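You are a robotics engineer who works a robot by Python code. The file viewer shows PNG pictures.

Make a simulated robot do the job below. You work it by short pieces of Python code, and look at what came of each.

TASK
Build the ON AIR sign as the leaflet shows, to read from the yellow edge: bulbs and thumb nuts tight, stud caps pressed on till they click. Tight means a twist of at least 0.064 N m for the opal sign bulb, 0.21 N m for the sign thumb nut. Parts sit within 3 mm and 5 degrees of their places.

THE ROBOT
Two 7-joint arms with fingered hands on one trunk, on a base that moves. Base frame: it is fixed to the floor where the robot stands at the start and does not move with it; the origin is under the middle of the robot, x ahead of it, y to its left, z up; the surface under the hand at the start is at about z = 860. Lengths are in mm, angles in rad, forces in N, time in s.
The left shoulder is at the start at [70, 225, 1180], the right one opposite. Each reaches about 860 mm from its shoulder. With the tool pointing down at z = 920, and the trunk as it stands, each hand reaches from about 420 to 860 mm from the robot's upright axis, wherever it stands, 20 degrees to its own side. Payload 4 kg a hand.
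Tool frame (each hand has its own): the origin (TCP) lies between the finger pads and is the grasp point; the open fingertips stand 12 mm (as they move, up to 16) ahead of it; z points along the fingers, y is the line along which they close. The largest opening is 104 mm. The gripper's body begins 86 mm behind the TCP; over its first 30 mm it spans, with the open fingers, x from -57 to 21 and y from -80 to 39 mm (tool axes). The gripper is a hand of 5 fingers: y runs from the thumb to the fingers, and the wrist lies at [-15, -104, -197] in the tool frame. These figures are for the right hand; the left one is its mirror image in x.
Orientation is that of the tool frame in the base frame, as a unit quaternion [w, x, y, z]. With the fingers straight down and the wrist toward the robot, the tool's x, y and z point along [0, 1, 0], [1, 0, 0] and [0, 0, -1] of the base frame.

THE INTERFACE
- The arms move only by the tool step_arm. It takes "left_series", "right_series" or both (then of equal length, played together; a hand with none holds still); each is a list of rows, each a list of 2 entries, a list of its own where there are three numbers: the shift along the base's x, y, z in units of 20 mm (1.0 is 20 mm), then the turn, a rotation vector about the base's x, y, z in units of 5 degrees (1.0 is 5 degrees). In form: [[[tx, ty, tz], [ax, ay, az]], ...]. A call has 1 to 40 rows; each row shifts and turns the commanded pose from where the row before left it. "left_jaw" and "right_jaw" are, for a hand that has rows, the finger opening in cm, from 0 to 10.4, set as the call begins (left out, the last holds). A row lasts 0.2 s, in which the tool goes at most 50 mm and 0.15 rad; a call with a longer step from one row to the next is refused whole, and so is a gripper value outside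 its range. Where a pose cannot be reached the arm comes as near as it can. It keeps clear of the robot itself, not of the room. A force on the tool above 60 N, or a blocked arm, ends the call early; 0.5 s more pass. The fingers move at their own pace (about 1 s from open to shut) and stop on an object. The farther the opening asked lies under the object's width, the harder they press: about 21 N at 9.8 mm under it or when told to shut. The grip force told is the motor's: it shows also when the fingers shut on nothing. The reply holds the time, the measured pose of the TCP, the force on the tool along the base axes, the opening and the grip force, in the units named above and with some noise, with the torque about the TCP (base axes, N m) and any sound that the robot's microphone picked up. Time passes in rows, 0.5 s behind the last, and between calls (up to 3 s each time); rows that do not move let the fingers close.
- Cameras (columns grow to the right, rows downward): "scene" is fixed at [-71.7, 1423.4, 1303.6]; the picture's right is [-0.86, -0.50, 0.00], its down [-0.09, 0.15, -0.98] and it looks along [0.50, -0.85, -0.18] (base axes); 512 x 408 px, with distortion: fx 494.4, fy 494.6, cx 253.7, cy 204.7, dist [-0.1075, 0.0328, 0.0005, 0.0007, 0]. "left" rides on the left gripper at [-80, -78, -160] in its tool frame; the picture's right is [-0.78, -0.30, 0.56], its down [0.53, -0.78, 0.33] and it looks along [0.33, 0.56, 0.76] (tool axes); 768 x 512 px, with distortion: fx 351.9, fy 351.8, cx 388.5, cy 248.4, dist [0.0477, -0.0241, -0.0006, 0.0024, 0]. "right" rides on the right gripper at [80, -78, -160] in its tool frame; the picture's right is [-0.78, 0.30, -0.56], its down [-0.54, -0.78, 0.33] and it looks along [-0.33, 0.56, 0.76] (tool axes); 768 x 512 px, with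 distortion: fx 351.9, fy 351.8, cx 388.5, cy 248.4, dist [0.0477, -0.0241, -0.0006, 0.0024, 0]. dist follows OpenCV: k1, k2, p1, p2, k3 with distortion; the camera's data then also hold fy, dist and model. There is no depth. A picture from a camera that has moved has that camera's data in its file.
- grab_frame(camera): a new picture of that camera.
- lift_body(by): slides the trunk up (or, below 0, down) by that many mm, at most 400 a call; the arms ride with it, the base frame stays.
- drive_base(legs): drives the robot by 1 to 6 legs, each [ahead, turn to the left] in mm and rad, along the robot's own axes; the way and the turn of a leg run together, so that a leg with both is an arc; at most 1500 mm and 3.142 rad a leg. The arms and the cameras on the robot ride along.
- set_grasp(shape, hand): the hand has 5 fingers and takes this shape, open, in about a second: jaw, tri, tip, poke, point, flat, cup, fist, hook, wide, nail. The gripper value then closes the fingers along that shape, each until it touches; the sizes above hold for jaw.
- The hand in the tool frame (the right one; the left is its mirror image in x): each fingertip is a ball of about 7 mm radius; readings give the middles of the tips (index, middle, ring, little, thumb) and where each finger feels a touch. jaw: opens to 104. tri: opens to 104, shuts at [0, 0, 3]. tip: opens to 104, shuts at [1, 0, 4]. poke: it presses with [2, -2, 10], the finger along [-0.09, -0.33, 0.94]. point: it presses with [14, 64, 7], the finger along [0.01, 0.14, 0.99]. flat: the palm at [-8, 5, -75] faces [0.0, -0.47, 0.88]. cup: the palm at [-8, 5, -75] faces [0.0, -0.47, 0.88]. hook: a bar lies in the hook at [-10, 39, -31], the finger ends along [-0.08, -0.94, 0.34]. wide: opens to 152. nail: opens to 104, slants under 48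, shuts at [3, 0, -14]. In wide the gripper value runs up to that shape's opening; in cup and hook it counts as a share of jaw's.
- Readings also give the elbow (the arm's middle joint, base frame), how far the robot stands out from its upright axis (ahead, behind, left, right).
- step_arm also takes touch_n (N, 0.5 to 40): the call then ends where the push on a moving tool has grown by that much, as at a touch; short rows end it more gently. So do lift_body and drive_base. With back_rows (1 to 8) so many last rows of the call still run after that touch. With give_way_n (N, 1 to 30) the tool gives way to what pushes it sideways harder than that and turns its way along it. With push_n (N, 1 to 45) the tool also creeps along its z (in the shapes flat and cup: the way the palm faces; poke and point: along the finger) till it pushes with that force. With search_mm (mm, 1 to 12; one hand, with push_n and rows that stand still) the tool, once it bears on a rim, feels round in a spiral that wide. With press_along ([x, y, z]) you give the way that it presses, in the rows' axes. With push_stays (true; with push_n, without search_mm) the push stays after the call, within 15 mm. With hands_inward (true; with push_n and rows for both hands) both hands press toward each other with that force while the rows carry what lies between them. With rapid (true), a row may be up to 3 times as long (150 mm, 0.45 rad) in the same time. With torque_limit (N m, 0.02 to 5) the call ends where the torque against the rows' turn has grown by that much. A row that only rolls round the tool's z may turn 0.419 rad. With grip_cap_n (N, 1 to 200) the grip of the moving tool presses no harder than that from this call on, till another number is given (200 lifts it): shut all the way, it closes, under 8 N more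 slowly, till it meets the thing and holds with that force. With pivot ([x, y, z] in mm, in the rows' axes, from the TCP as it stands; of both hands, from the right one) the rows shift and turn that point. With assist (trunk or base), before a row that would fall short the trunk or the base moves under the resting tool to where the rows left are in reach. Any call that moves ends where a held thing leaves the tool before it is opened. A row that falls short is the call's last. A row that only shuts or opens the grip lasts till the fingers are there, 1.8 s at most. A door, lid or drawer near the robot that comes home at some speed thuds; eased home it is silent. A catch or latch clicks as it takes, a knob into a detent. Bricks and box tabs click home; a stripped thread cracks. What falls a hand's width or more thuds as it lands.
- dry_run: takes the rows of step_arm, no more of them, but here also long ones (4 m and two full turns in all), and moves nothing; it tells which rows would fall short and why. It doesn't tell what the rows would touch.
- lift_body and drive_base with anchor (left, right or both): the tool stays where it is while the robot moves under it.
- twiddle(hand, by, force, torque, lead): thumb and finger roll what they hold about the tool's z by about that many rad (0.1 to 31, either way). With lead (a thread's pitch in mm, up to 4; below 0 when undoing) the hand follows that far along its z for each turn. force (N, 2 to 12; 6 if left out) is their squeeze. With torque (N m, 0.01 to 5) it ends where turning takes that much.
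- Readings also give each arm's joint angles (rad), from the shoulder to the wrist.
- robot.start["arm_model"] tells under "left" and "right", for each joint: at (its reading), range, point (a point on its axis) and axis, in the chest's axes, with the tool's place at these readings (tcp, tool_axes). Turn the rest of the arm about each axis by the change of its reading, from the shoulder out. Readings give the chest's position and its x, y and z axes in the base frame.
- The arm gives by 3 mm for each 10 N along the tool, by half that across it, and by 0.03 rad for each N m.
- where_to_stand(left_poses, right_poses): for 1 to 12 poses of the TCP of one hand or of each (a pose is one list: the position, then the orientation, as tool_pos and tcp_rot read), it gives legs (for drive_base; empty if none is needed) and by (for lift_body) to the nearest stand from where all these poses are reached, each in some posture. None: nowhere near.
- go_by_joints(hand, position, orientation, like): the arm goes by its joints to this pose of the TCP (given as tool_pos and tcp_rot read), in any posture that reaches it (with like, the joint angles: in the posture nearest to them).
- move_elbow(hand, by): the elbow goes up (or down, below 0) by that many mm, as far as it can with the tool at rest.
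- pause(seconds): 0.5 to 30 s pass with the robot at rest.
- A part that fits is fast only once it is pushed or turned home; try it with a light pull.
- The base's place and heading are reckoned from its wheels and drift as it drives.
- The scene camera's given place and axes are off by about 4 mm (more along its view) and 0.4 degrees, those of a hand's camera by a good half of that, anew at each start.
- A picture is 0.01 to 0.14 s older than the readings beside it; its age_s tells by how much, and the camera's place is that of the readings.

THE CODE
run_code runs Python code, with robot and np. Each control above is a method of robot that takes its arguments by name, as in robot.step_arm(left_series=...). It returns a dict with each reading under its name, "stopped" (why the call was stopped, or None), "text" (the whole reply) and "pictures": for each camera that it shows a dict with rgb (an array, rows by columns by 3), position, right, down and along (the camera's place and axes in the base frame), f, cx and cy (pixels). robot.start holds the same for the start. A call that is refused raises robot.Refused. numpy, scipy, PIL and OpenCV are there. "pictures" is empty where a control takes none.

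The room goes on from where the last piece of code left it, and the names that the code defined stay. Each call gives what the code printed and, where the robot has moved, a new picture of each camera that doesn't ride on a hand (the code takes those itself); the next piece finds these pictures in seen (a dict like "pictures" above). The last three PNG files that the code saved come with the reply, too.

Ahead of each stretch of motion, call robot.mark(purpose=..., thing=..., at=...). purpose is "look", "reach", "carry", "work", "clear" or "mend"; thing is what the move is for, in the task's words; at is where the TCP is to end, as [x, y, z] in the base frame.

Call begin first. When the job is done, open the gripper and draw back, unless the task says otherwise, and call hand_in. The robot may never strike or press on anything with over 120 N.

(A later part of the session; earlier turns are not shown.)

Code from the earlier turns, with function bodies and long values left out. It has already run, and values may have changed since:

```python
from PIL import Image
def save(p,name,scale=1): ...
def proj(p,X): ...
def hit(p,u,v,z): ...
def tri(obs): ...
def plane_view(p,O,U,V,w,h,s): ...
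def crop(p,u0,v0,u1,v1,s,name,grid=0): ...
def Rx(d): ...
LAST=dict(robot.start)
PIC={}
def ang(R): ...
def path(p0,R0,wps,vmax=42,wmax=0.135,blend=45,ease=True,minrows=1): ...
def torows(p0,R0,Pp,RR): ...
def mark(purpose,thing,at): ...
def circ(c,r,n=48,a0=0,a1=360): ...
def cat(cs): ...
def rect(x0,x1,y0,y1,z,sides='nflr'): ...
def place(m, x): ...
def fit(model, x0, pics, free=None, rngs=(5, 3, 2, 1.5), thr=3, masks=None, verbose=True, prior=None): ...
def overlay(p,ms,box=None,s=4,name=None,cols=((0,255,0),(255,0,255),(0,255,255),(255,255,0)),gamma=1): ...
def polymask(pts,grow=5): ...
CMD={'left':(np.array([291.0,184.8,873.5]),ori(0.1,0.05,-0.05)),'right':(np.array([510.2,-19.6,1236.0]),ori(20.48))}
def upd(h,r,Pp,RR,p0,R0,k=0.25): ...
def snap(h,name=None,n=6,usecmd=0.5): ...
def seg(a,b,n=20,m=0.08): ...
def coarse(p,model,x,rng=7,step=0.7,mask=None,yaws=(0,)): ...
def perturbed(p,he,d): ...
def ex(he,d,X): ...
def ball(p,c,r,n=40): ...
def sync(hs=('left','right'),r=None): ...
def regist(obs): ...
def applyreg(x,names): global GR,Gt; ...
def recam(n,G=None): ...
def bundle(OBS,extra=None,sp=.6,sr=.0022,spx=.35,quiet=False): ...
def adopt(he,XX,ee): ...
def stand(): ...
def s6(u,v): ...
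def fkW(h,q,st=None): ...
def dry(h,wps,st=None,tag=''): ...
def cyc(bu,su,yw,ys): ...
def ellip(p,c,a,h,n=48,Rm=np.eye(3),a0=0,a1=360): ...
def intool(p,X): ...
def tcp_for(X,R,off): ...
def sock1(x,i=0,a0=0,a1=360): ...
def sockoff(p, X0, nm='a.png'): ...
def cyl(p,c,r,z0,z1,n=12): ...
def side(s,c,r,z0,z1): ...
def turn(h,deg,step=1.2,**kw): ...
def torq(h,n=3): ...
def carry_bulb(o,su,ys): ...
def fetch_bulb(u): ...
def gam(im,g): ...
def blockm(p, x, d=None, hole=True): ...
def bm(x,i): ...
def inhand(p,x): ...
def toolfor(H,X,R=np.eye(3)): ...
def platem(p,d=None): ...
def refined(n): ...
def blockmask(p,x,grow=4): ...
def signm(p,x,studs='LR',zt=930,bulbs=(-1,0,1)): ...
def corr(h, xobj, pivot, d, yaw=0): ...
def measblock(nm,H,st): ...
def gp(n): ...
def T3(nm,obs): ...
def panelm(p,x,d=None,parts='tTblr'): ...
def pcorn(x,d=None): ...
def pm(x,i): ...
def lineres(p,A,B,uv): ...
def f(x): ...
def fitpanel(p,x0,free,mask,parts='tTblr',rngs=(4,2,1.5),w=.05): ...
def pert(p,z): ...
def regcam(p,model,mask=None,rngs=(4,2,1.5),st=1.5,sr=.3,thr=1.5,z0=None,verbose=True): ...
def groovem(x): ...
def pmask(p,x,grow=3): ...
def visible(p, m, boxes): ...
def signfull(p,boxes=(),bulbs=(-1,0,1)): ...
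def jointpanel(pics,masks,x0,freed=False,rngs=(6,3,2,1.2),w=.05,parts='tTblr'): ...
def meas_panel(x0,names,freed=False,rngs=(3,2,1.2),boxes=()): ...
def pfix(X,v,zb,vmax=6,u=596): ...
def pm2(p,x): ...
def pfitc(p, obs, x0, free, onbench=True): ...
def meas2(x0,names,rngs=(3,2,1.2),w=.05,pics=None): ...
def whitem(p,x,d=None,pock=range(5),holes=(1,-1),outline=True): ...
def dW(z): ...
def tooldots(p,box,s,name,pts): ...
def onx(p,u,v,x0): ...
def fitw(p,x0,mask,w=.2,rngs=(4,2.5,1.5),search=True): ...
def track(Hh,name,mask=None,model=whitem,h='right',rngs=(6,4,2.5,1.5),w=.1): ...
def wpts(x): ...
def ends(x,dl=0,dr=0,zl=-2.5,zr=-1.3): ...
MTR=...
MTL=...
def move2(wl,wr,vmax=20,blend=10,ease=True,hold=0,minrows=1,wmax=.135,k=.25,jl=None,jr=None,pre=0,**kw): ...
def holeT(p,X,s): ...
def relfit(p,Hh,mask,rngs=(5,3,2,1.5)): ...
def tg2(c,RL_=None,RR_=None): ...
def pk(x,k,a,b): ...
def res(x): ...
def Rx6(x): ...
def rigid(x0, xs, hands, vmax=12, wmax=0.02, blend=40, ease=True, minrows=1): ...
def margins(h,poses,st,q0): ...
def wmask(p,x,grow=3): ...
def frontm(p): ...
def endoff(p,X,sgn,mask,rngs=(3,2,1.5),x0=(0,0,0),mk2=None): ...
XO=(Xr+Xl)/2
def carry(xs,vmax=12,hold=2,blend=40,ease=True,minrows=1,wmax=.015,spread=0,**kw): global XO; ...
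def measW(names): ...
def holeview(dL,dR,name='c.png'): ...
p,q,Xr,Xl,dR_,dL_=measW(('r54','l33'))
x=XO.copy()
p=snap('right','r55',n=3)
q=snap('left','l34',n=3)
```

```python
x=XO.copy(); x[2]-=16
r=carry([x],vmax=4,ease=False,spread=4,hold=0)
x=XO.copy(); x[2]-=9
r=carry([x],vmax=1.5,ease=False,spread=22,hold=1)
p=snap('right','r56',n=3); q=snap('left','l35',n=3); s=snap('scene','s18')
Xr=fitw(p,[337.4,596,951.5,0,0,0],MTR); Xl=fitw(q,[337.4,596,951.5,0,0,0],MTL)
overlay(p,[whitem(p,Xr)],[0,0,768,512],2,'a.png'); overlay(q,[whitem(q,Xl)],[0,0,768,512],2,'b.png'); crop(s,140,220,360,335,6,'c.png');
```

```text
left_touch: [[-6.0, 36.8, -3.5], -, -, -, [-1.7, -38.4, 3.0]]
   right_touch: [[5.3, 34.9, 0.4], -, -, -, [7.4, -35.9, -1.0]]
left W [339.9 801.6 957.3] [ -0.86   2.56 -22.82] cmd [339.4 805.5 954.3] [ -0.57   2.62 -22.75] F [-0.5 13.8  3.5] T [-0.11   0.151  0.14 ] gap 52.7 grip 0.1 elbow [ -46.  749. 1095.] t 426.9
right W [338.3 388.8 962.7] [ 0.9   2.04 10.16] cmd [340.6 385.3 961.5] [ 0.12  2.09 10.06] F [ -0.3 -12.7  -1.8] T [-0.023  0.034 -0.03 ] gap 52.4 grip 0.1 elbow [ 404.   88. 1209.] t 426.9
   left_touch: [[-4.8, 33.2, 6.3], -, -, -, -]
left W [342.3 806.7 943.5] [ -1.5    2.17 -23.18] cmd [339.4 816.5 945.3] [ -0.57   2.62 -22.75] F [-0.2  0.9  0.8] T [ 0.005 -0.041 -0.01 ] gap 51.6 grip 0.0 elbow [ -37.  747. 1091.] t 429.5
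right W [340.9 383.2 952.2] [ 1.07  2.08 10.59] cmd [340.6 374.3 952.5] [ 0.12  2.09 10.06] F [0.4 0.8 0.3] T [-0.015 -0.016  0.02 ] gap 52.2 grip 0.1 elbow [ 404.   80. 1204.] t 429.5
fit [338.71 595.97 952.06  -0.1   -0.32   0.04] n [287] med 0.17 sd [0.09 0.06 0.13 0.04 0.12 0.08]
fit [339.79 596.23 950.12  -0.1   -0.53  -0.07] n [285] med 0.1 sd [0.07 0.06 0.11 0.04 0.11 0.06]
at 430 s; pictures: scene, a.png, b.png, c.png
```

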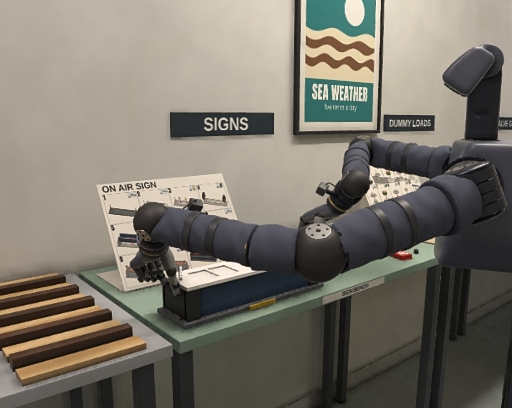

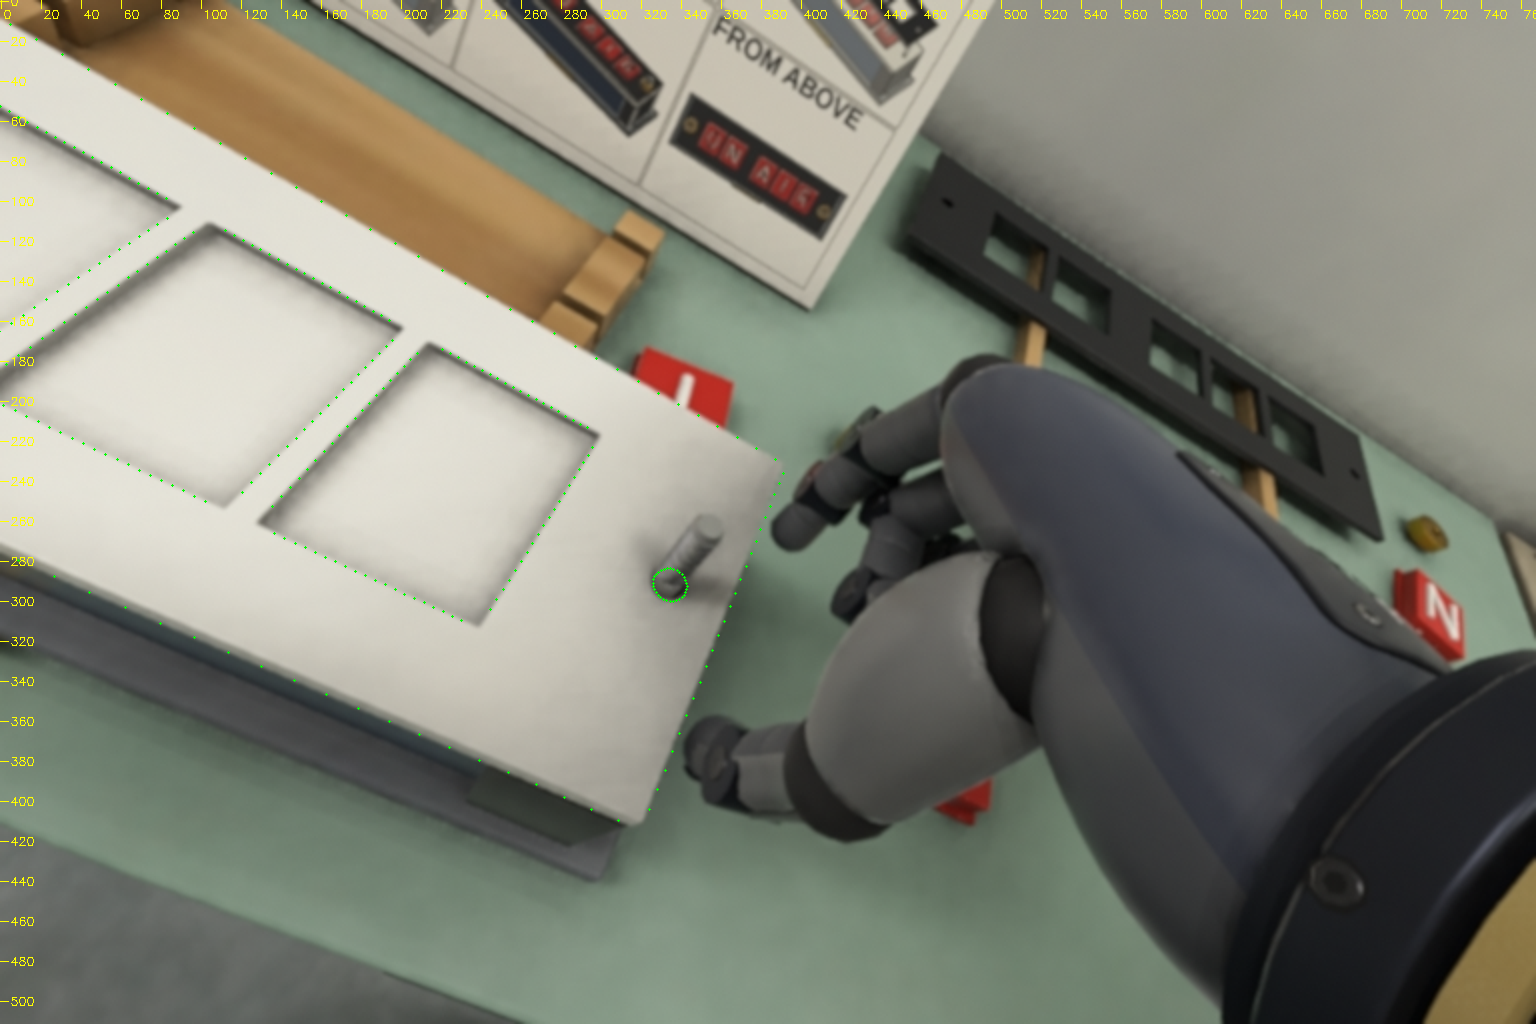

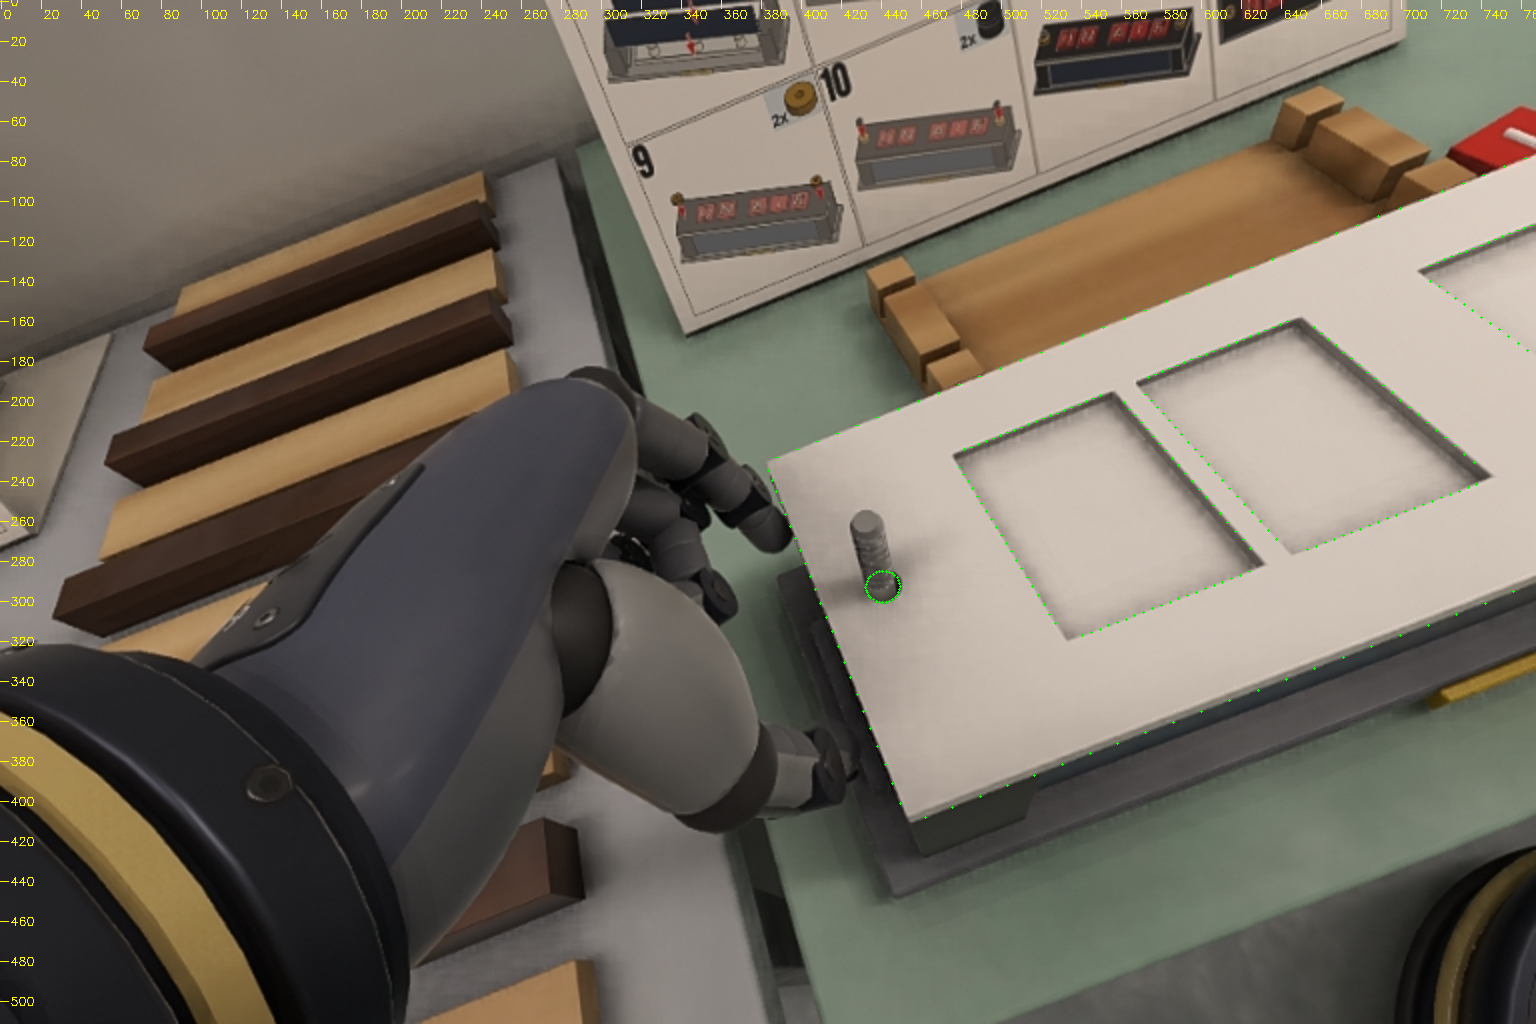

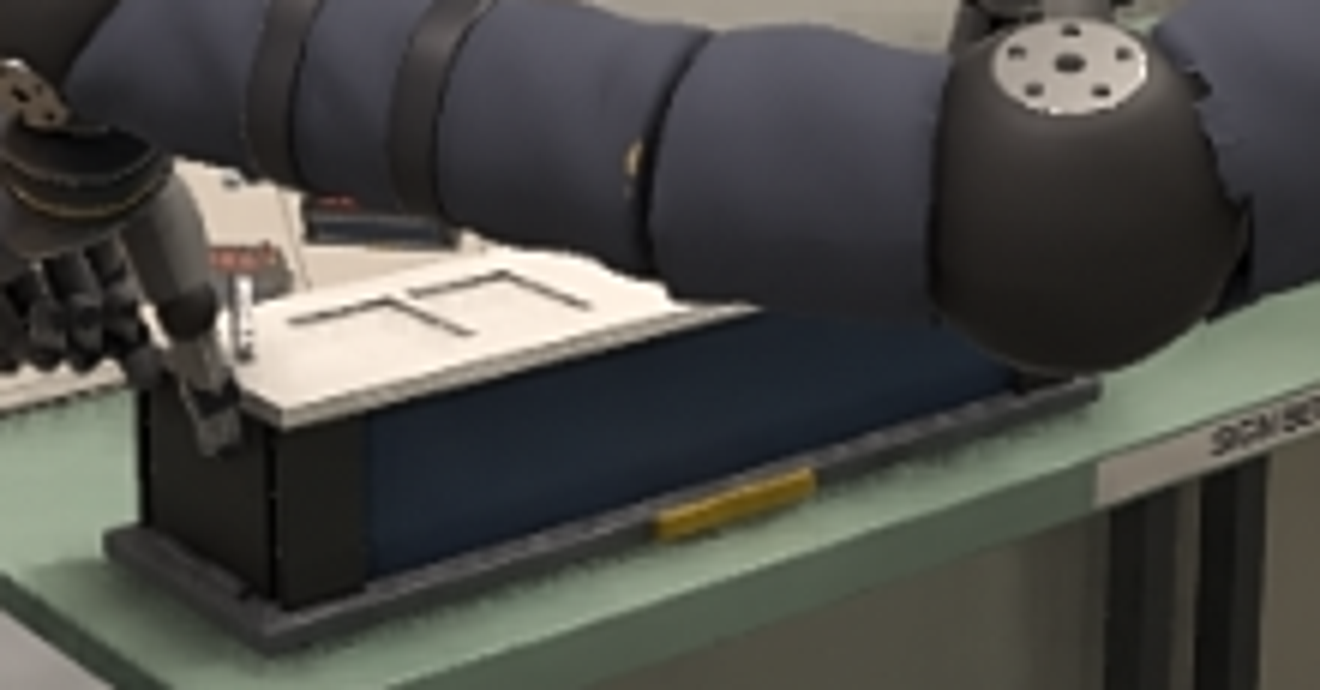

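```python
import inspect
sync()
for h in CMD: print(h,np.round(CMD[h][0],1),ang(CMD[h][1]))
print(stand())
pl=snap('left','L7a');pr=snap('right','R7a');ps=snap('scene','S7a')
save(pl,'a.png',2);save(pr,'b.png',2);save(ps,'c.png',3)
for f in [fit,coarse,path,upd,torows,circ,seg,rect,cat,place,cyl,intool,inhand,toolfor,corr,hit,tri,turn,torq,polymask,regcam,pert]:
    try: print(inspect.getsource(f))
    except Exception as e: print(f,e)
print(list(PIC.keys()))
```

```text
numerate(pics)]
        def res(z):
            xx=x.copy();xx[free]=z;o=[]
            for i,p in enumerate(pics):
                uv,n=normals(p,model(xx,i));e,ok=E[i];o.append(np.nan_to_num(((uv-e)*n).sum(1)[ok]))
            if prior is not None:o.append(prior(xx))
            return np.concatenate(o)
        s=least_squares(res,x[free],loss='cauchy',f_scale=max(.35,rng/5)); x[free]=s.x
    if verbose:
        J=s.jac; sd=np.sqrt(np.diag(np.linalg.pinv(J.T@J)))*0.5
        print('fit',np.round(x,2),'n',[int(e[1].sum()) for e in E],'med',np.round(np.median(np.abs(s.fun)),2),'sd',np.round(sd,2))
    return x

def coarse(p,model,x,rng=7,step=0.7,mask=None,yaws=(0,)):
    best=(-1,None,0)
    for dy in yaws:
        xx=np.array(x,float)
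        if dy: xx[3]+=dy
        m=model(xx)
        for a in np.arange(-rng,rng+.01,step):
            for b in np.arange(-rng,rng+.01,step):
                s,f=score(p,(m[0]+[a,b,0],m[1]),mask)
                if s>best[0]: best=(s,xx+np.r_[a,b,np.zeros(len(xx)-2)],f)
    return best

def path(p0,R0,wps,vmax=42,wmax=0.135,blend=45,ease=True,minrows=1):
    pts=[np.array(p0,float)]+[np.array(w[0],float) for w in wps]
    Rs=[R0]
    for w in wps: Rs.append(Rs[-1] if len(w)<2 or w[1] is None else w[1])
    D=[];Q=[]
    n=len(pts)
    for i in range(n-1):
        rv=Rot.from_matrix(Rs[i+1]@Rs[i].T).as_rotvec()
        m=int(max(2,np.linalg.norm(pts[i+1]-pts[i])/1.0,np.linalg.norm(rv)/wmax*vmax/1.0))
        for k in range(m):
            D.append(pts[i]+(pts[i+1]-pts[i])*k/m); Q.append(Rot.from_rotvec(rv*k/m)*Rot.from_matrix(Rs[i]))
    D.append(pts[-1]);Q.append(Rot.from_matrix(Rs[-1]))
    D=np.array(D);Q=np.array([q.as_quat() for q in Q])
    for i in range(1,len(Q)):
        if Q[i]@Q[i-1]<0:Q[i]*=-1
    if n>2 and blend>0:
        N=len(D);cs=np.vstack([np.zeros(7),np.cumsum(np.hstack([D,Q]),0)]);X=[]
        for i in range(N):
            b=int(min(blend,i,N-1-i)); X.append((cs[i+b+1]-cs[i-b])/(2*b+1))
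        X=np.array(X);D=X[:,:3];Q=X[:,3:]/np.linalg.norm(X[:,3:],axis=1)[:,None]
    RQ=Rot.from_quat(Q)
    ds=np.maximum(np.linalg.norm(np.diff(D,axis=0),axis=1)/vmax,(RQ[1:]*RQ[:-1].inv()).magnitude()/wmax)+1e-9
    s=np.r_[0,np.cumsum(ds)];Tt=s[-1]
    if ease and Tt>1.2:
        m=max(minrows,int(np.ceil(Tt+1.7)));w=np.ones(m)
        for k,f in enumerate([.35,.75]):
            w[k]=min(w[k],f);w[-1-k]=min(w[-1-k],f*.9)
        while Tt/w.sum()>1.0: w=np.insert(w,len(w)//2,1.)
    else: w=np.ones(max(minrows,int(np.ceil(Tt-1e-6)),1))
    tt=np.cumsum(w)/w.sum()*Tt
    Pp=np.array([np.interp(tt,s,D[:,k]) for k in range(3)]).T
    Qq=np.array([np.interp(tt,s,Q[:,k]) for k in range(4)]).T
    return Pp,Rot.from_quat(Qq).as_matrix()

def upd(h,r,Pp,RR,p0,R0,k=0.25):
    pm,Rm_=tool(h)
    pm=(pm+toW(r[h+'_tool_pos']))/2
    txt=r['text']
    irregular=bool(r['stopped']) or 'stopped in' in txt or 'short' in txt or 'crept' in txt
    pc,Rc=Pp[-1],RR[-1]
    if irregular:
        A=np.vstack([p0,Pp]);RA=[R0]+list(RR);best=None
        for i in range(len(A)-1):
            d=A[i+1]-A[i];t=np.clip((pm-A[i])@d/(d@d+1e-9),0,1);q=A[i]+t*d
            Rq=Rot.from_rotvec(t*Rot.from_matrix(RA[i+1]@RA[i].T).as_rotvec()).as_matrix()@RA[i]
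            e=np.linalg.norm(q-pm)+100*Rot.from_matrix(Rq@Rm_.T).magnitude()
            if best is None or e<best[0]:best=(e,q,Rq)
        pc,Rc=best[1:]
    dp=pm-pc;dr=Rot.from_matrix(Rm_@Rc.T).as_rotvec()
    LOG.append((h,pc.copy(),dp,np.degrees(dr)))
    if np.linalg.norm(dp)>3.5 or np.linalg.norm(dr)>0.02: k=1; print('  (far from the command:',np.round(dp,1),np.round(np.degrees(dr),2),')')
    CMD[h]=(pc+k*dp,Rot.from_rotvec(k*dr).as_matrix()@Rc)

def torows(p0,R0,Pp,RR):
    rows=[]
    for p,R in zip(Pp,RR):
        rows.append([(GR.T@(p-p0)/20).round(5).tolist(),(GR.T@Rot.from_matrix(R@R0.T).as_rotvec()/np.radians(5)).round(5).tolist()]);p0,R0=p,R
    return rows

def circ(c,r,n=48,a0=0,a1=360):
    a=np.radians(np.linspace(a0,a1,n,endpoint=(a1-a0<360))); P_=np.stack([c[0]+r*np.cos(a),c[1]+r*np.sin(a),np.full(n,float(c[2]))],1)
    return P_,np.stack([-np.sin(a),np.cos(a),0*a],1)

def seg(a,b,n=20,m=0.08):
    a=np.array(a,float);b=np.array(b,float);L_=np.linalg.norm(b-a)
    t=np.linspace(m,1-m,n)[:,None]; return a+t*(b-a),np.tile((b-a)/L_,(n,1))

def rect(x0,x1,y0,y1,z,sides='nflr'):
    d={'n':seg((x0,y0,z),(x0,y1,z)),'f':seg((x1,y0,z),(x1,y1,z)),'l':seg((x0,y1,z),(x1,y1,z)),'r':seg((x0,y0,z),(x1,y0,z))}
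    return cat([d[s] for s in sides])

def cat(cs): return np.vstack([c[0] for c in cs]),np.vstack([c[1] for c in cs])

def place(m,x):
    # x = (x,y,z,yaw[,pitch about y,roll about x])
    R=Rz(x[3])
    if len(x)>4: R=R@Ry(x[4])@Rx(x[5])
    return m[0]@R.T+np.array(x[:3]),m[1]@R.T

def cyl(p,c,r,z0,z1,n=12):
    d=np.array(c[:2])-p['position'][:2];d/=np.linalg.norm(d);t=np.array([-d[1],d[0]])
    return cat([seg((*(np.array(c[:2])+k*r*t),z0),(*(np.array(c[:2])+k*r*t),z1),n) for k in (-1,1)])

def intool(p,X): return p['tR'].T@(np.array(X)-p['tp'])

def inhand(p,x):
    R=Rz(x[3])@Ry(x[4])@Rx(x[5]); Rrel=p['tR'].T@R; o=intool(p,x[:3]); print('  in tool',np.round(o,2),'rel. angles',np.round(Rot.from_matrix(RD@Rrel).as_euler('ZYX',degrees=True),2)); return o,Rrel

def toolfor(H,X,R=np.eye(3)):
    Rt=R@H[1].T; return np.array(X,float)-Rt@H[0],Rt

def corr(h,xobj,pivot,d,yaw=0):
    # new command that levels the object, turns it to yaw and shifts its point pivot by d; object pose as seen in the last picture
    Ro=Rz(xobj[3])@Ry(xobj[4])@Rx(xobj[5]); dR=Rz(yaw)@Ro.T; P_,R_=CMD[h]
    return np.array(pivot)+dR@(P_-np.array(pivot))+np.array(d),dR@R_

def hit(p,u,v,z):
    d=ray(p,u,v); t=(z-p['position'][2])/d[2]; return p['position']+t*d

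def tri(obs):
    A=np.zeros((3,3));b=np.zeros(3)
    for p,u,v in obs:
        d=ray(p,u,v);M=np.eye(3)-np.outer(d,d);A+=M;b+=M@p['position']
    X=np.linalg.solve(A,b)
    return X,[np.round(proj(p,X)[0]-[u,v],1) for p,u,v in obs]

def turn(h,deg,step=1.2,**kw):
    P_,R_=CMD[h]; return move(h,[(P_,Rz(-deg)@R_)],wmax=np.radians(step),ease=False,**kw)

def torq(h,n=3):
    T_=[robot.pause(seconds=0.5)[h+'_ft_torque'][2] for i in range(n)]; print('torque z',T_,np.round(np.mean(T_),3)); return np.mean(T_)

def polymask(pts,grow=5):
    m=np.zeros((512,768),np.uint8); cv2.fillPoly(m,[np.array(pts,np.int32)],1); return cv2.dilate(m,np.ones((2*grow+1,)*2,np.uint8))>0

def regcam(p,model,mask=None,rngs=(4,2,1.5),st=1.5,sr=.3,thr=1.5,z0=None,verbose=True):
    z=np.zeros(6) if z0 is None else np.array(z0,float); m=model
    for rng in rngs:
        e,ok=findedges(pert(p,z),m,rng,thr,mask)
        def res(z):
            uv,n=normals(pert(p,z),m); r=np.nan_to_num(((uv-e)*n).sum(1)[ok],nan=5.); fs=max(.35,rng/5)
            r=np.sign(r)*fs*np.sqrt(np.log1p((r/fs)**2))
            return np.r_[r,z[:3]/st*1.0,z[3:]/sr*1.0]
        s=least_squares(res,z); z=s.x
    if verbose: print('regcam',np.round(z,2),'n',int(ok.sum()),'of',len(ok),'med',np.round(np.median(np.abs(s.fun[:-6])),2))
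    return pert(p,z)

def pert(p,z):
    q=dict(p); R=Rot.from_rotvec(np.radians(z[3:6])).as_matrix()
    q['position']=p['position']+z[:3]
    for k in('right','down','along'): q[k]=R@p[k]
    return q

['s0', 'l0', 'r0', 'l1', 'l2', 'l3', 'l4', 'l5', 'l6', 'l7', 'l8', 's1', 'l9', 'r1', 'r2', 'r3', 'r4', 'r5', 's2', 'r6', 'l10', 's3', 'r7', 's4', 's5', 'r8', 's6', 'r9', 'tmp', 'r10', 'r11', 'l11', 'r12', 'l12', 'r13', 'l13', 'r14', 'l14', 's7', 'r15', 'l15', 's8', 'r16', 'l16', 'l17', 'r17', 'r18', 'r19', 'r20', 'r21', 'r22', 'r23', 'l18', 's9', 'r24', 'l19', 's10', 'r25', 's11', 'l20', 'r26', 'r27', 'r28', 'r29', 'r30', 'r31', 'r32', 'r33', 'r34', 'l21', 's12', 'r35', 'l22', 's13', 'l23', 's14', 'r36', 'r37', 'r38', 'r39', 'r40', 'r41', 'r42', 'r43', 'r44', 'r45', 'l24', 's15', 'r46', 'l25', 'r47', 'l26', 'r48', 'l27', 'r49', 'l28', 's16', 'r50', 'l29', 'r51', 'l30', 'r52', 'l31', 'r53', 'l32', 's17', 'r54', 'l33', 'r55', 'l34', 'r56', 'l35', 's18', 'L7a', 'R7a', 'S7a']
at 430 s; pictures: a.png, b.png, c.png
```

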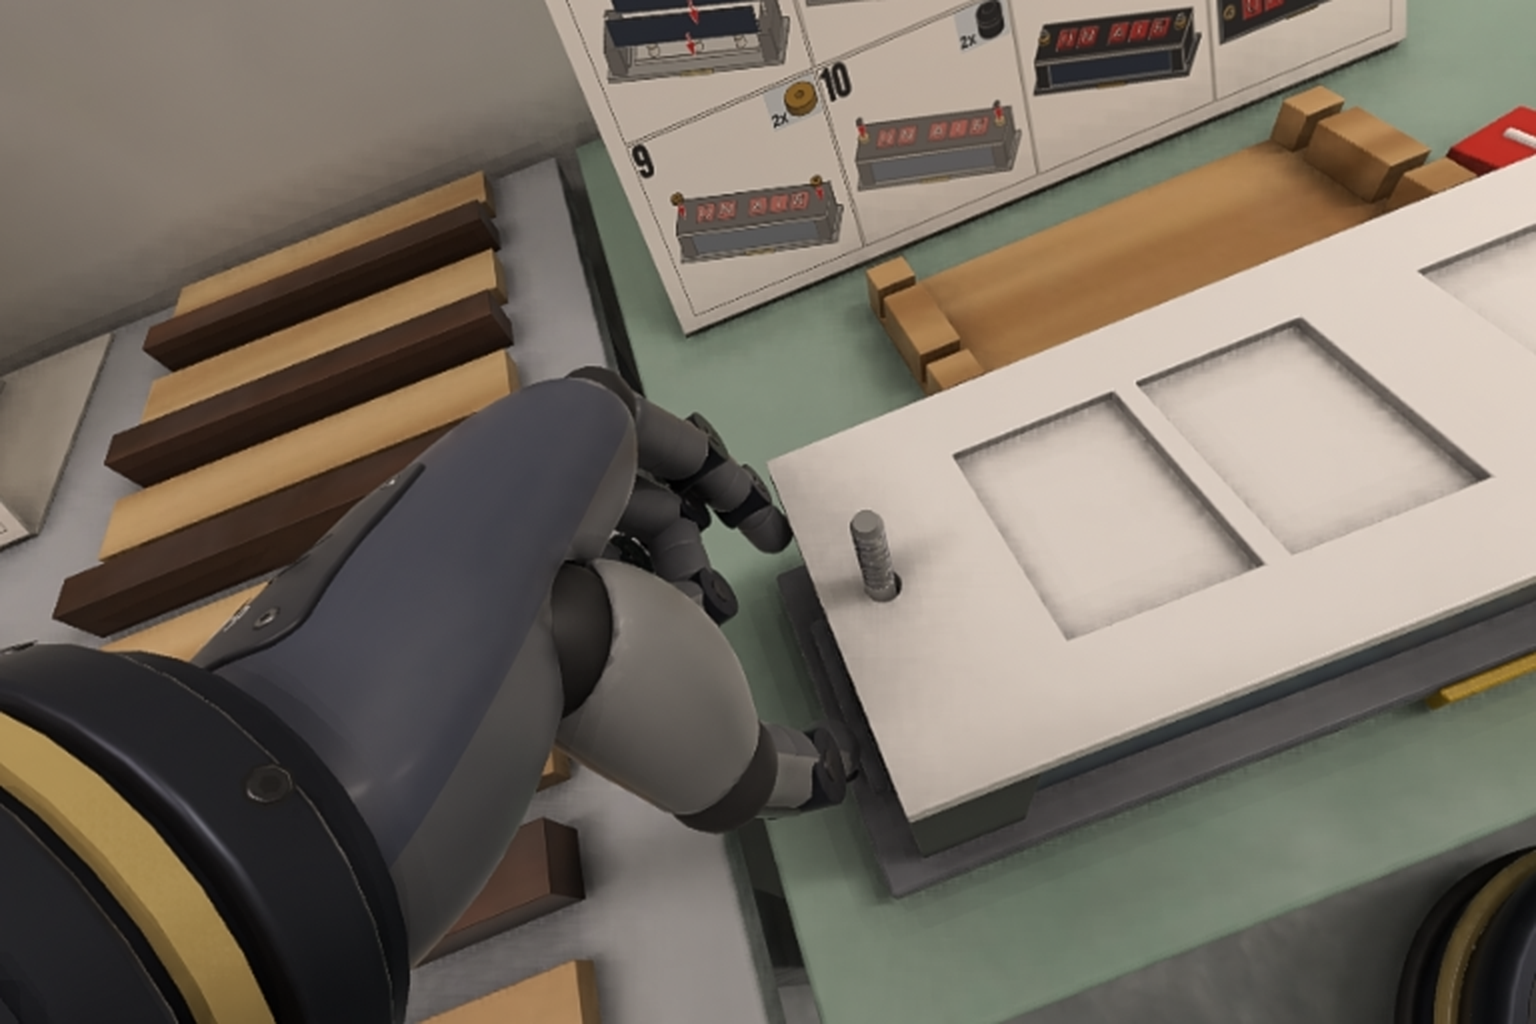

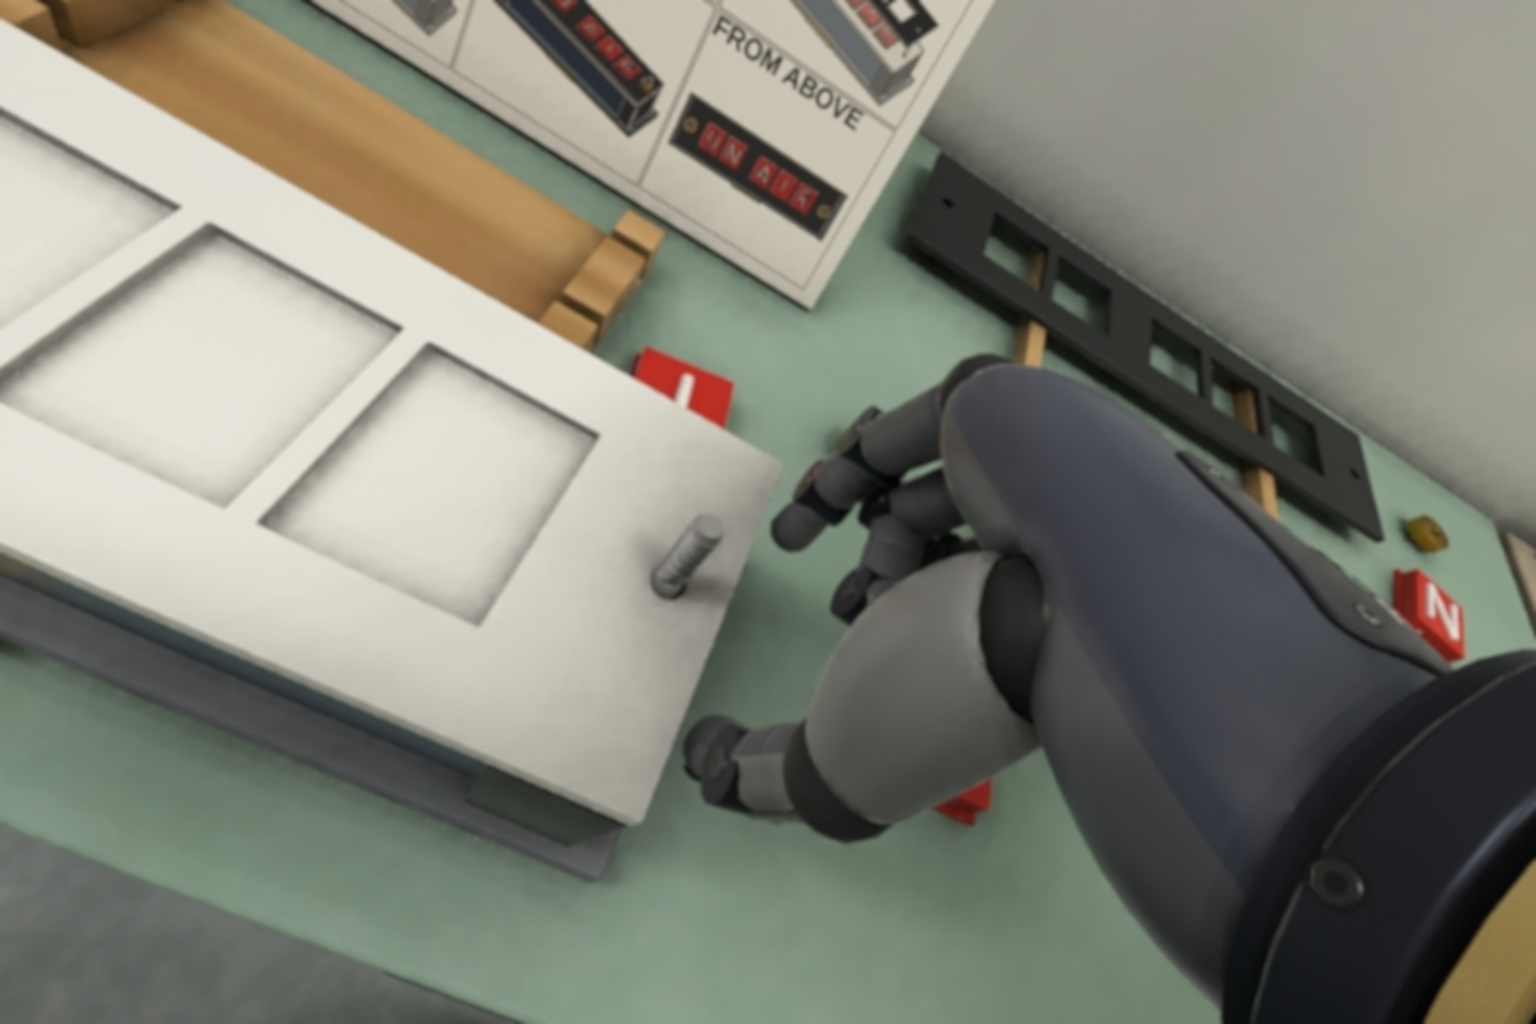

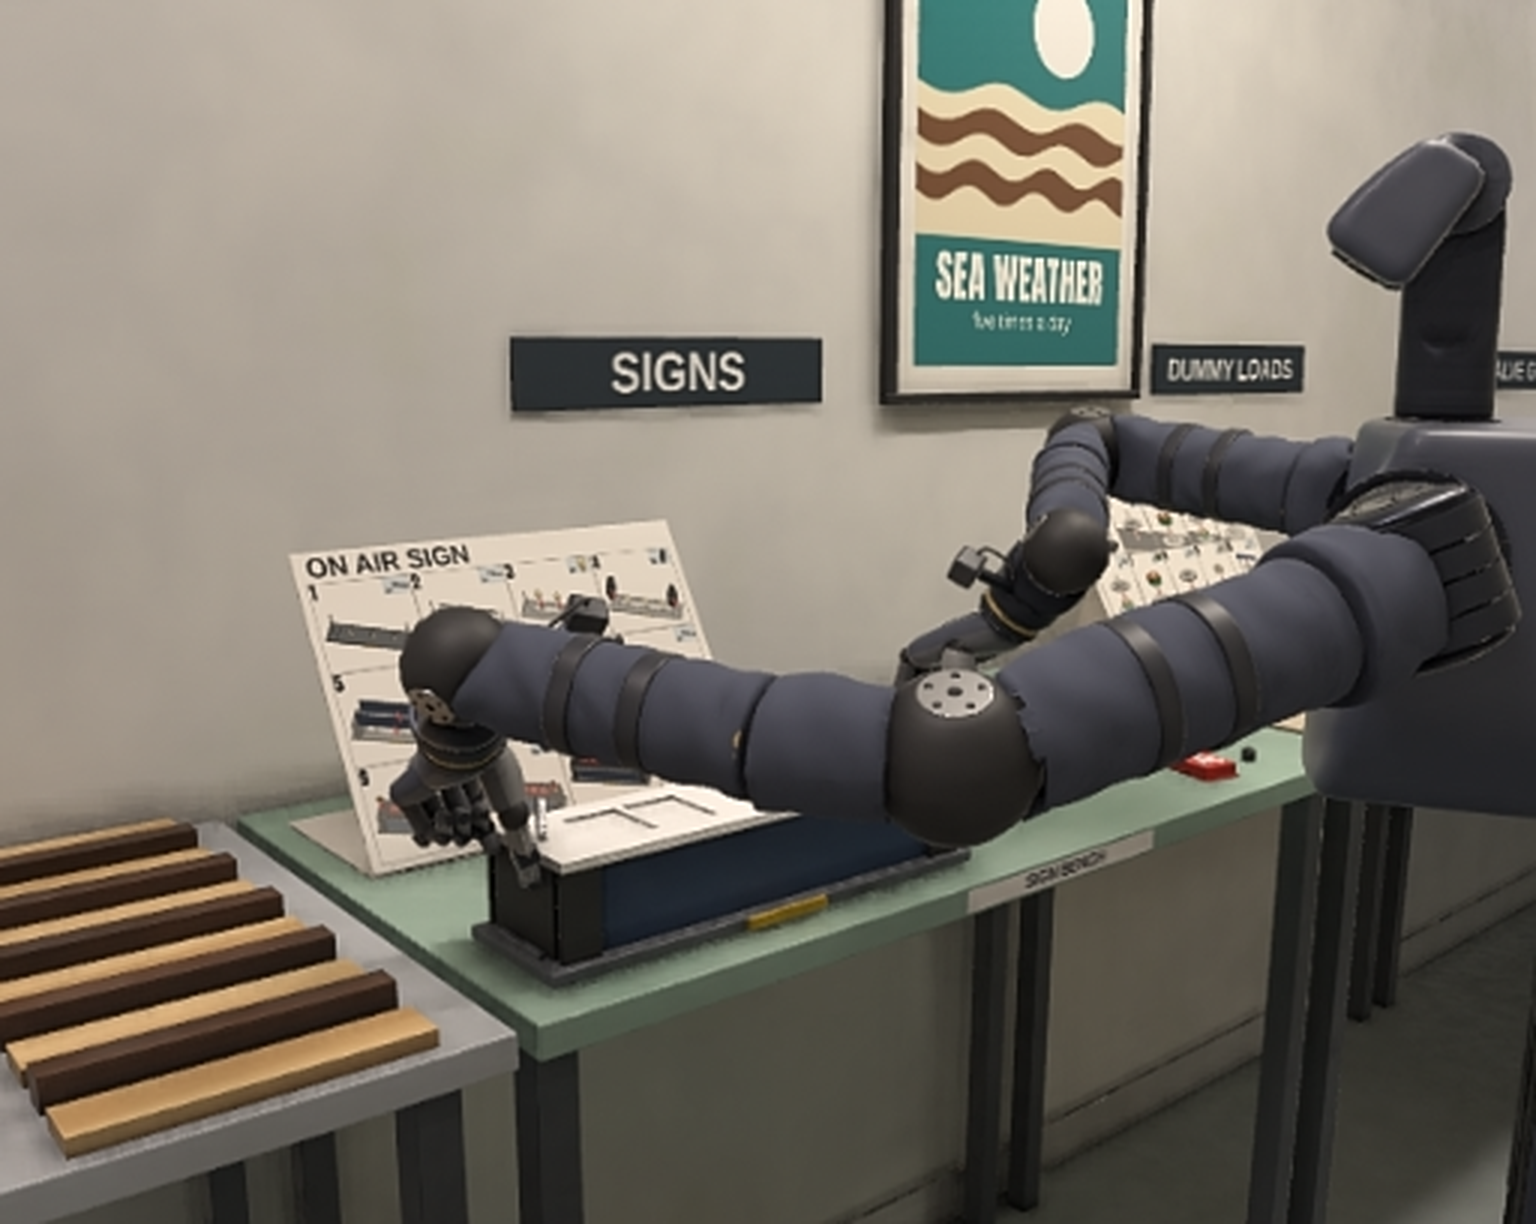

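```python
for h in CMD: print(h,np.round(CMD[h][0],1),ang(CMD[h][1]), np.round(LAST[h+'_joint_angles'],2) if h+'_joint_angles' in LAST else '')
print(stand()); print([k for k in LAST.keys()])
print(LAST['left_fingertips'],LAST['right_fingertips'])
# leaflet views
def leaf(p,name,s=3.5):
    z1=1123;z0=860
    P1=np.array([565+0.567*(z1-860),808,z1]); dn=np.array([-0.567,0,-1]);dn/=np.linalg.norm(dn)
    im=plane_view(p,P1,[0,-1,0],dn,416,305,s); Image.fromarray(im).save(name)
best=[]
for k,p in PIC.items():
    if k[0] in 'sS': continue
    X=np.array([565+0.567*130,540,990.]); uv=proj(p,X)[0]
    if np.isfinite(uv).all() and 30<uv[0]<740 and 30<uv[1]<480: best.append((round(np.linalg.norm(X-p['position'])),k,np.round(uv)))
print(sorted(best,key=lambda x:x[0])[:15])
```

```text
left [342.3 806.7 943.5] [ -1.5    2.17 -23.18] 
right [340.9 383.2 952.2] [ 1.07  2.08 10.59] 
(np.float64(-90.06246565016008), np.float64(211.20950428171523), np.float64(27.993901997395767), np.float64(1168.7999999999997))
['stopped', 'text', 'clock', 'left_tool_pos', 'left_tcp_rot', 'left_contact_force', 'left_ft_torque', 'left_finger_gap', 'left_gripper_force', 'left_shape', 'left_fingertips', 'left_joint angles', 'left_elbow', 'right_tool_pos', 'right_tcp_rot', 'right_contact_force', 'right_ft_torque', 'right_finger_gap', 'right_gripper_force', 'right_shape', 'right_fingertips', 'right_joint angles', 'right_elbow', 'trunk travel left (down, up)', 'robot x, y, heading', 'stands out', 'chest position', 'chest axes', 'pictures', 'arm_model', "left joints allow a turn about the tool's z of", 'left_touch', 'stopped in row 9 (left hand)', 'left_mean force', 'right_mean force', 'stopped in row 8 (left hand)', "right joints allow a turn about the tool's z of", 'right_touch', 'stopped in row 7 (right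 hand)', 'fingers rolled', 'strokes', 'stopped in row 6 (right hand)', 'stopped in row 3 (right hand)', 'stopped in row 18 (right hand)', 'stopped in row 3 (left hand)', 'stopped in row 19 (right hand)', 'stopped in row 16 (right hand)', 'stopped in row 5 (right hand)']
[[-0.1, 32.9, 4.5], [9.0, -4.1, -47.2], [24.7, -6.9, -55.3], [36.2, -9.1, -62.1], [6.4, -34.2, 2.9]] [[0.0, 33.3, 4.4], [-9.1, -4.9, -46.9], [-24.6, -7.7, -55.9], [-36.0, -8.4, -62.1], [0.0, -34.1, 3.2]]
[(215, 'l26', array([245.,  48.])), (221, 'l27', array([258.,  68.])), (225, 'l25', array([306., 103.])), (360, 'r26', array([196., 189.])), (381, 'r25', array([579., 114.])), (407, 'r24', array([515., 163.])), (419, 'r23', array([500., 179.])), (426, 'r49', array([403.,  35.])), (430, 'tmp', array([667., 254.])), (465, 'l8', array([247., 339.])), (471, 'r35', array([473.,  58.])), (486, 'r34', array([452.,  75.])), (504, 'r50', array([380.,  45.])), (520, 'l0', array([421., 210.])), (521, 'l29', array([434.,  34.]))]
at 430 s; pictures: none, as the robot has not moved
```

```python
leaf(PIC['r26'],'a.png');leaf(PIC['l25'],'b.png');leaf(PIC['tmp'],'c.png')
```

```text
at 430 s; pictures: a.png, b.png, c.png
```

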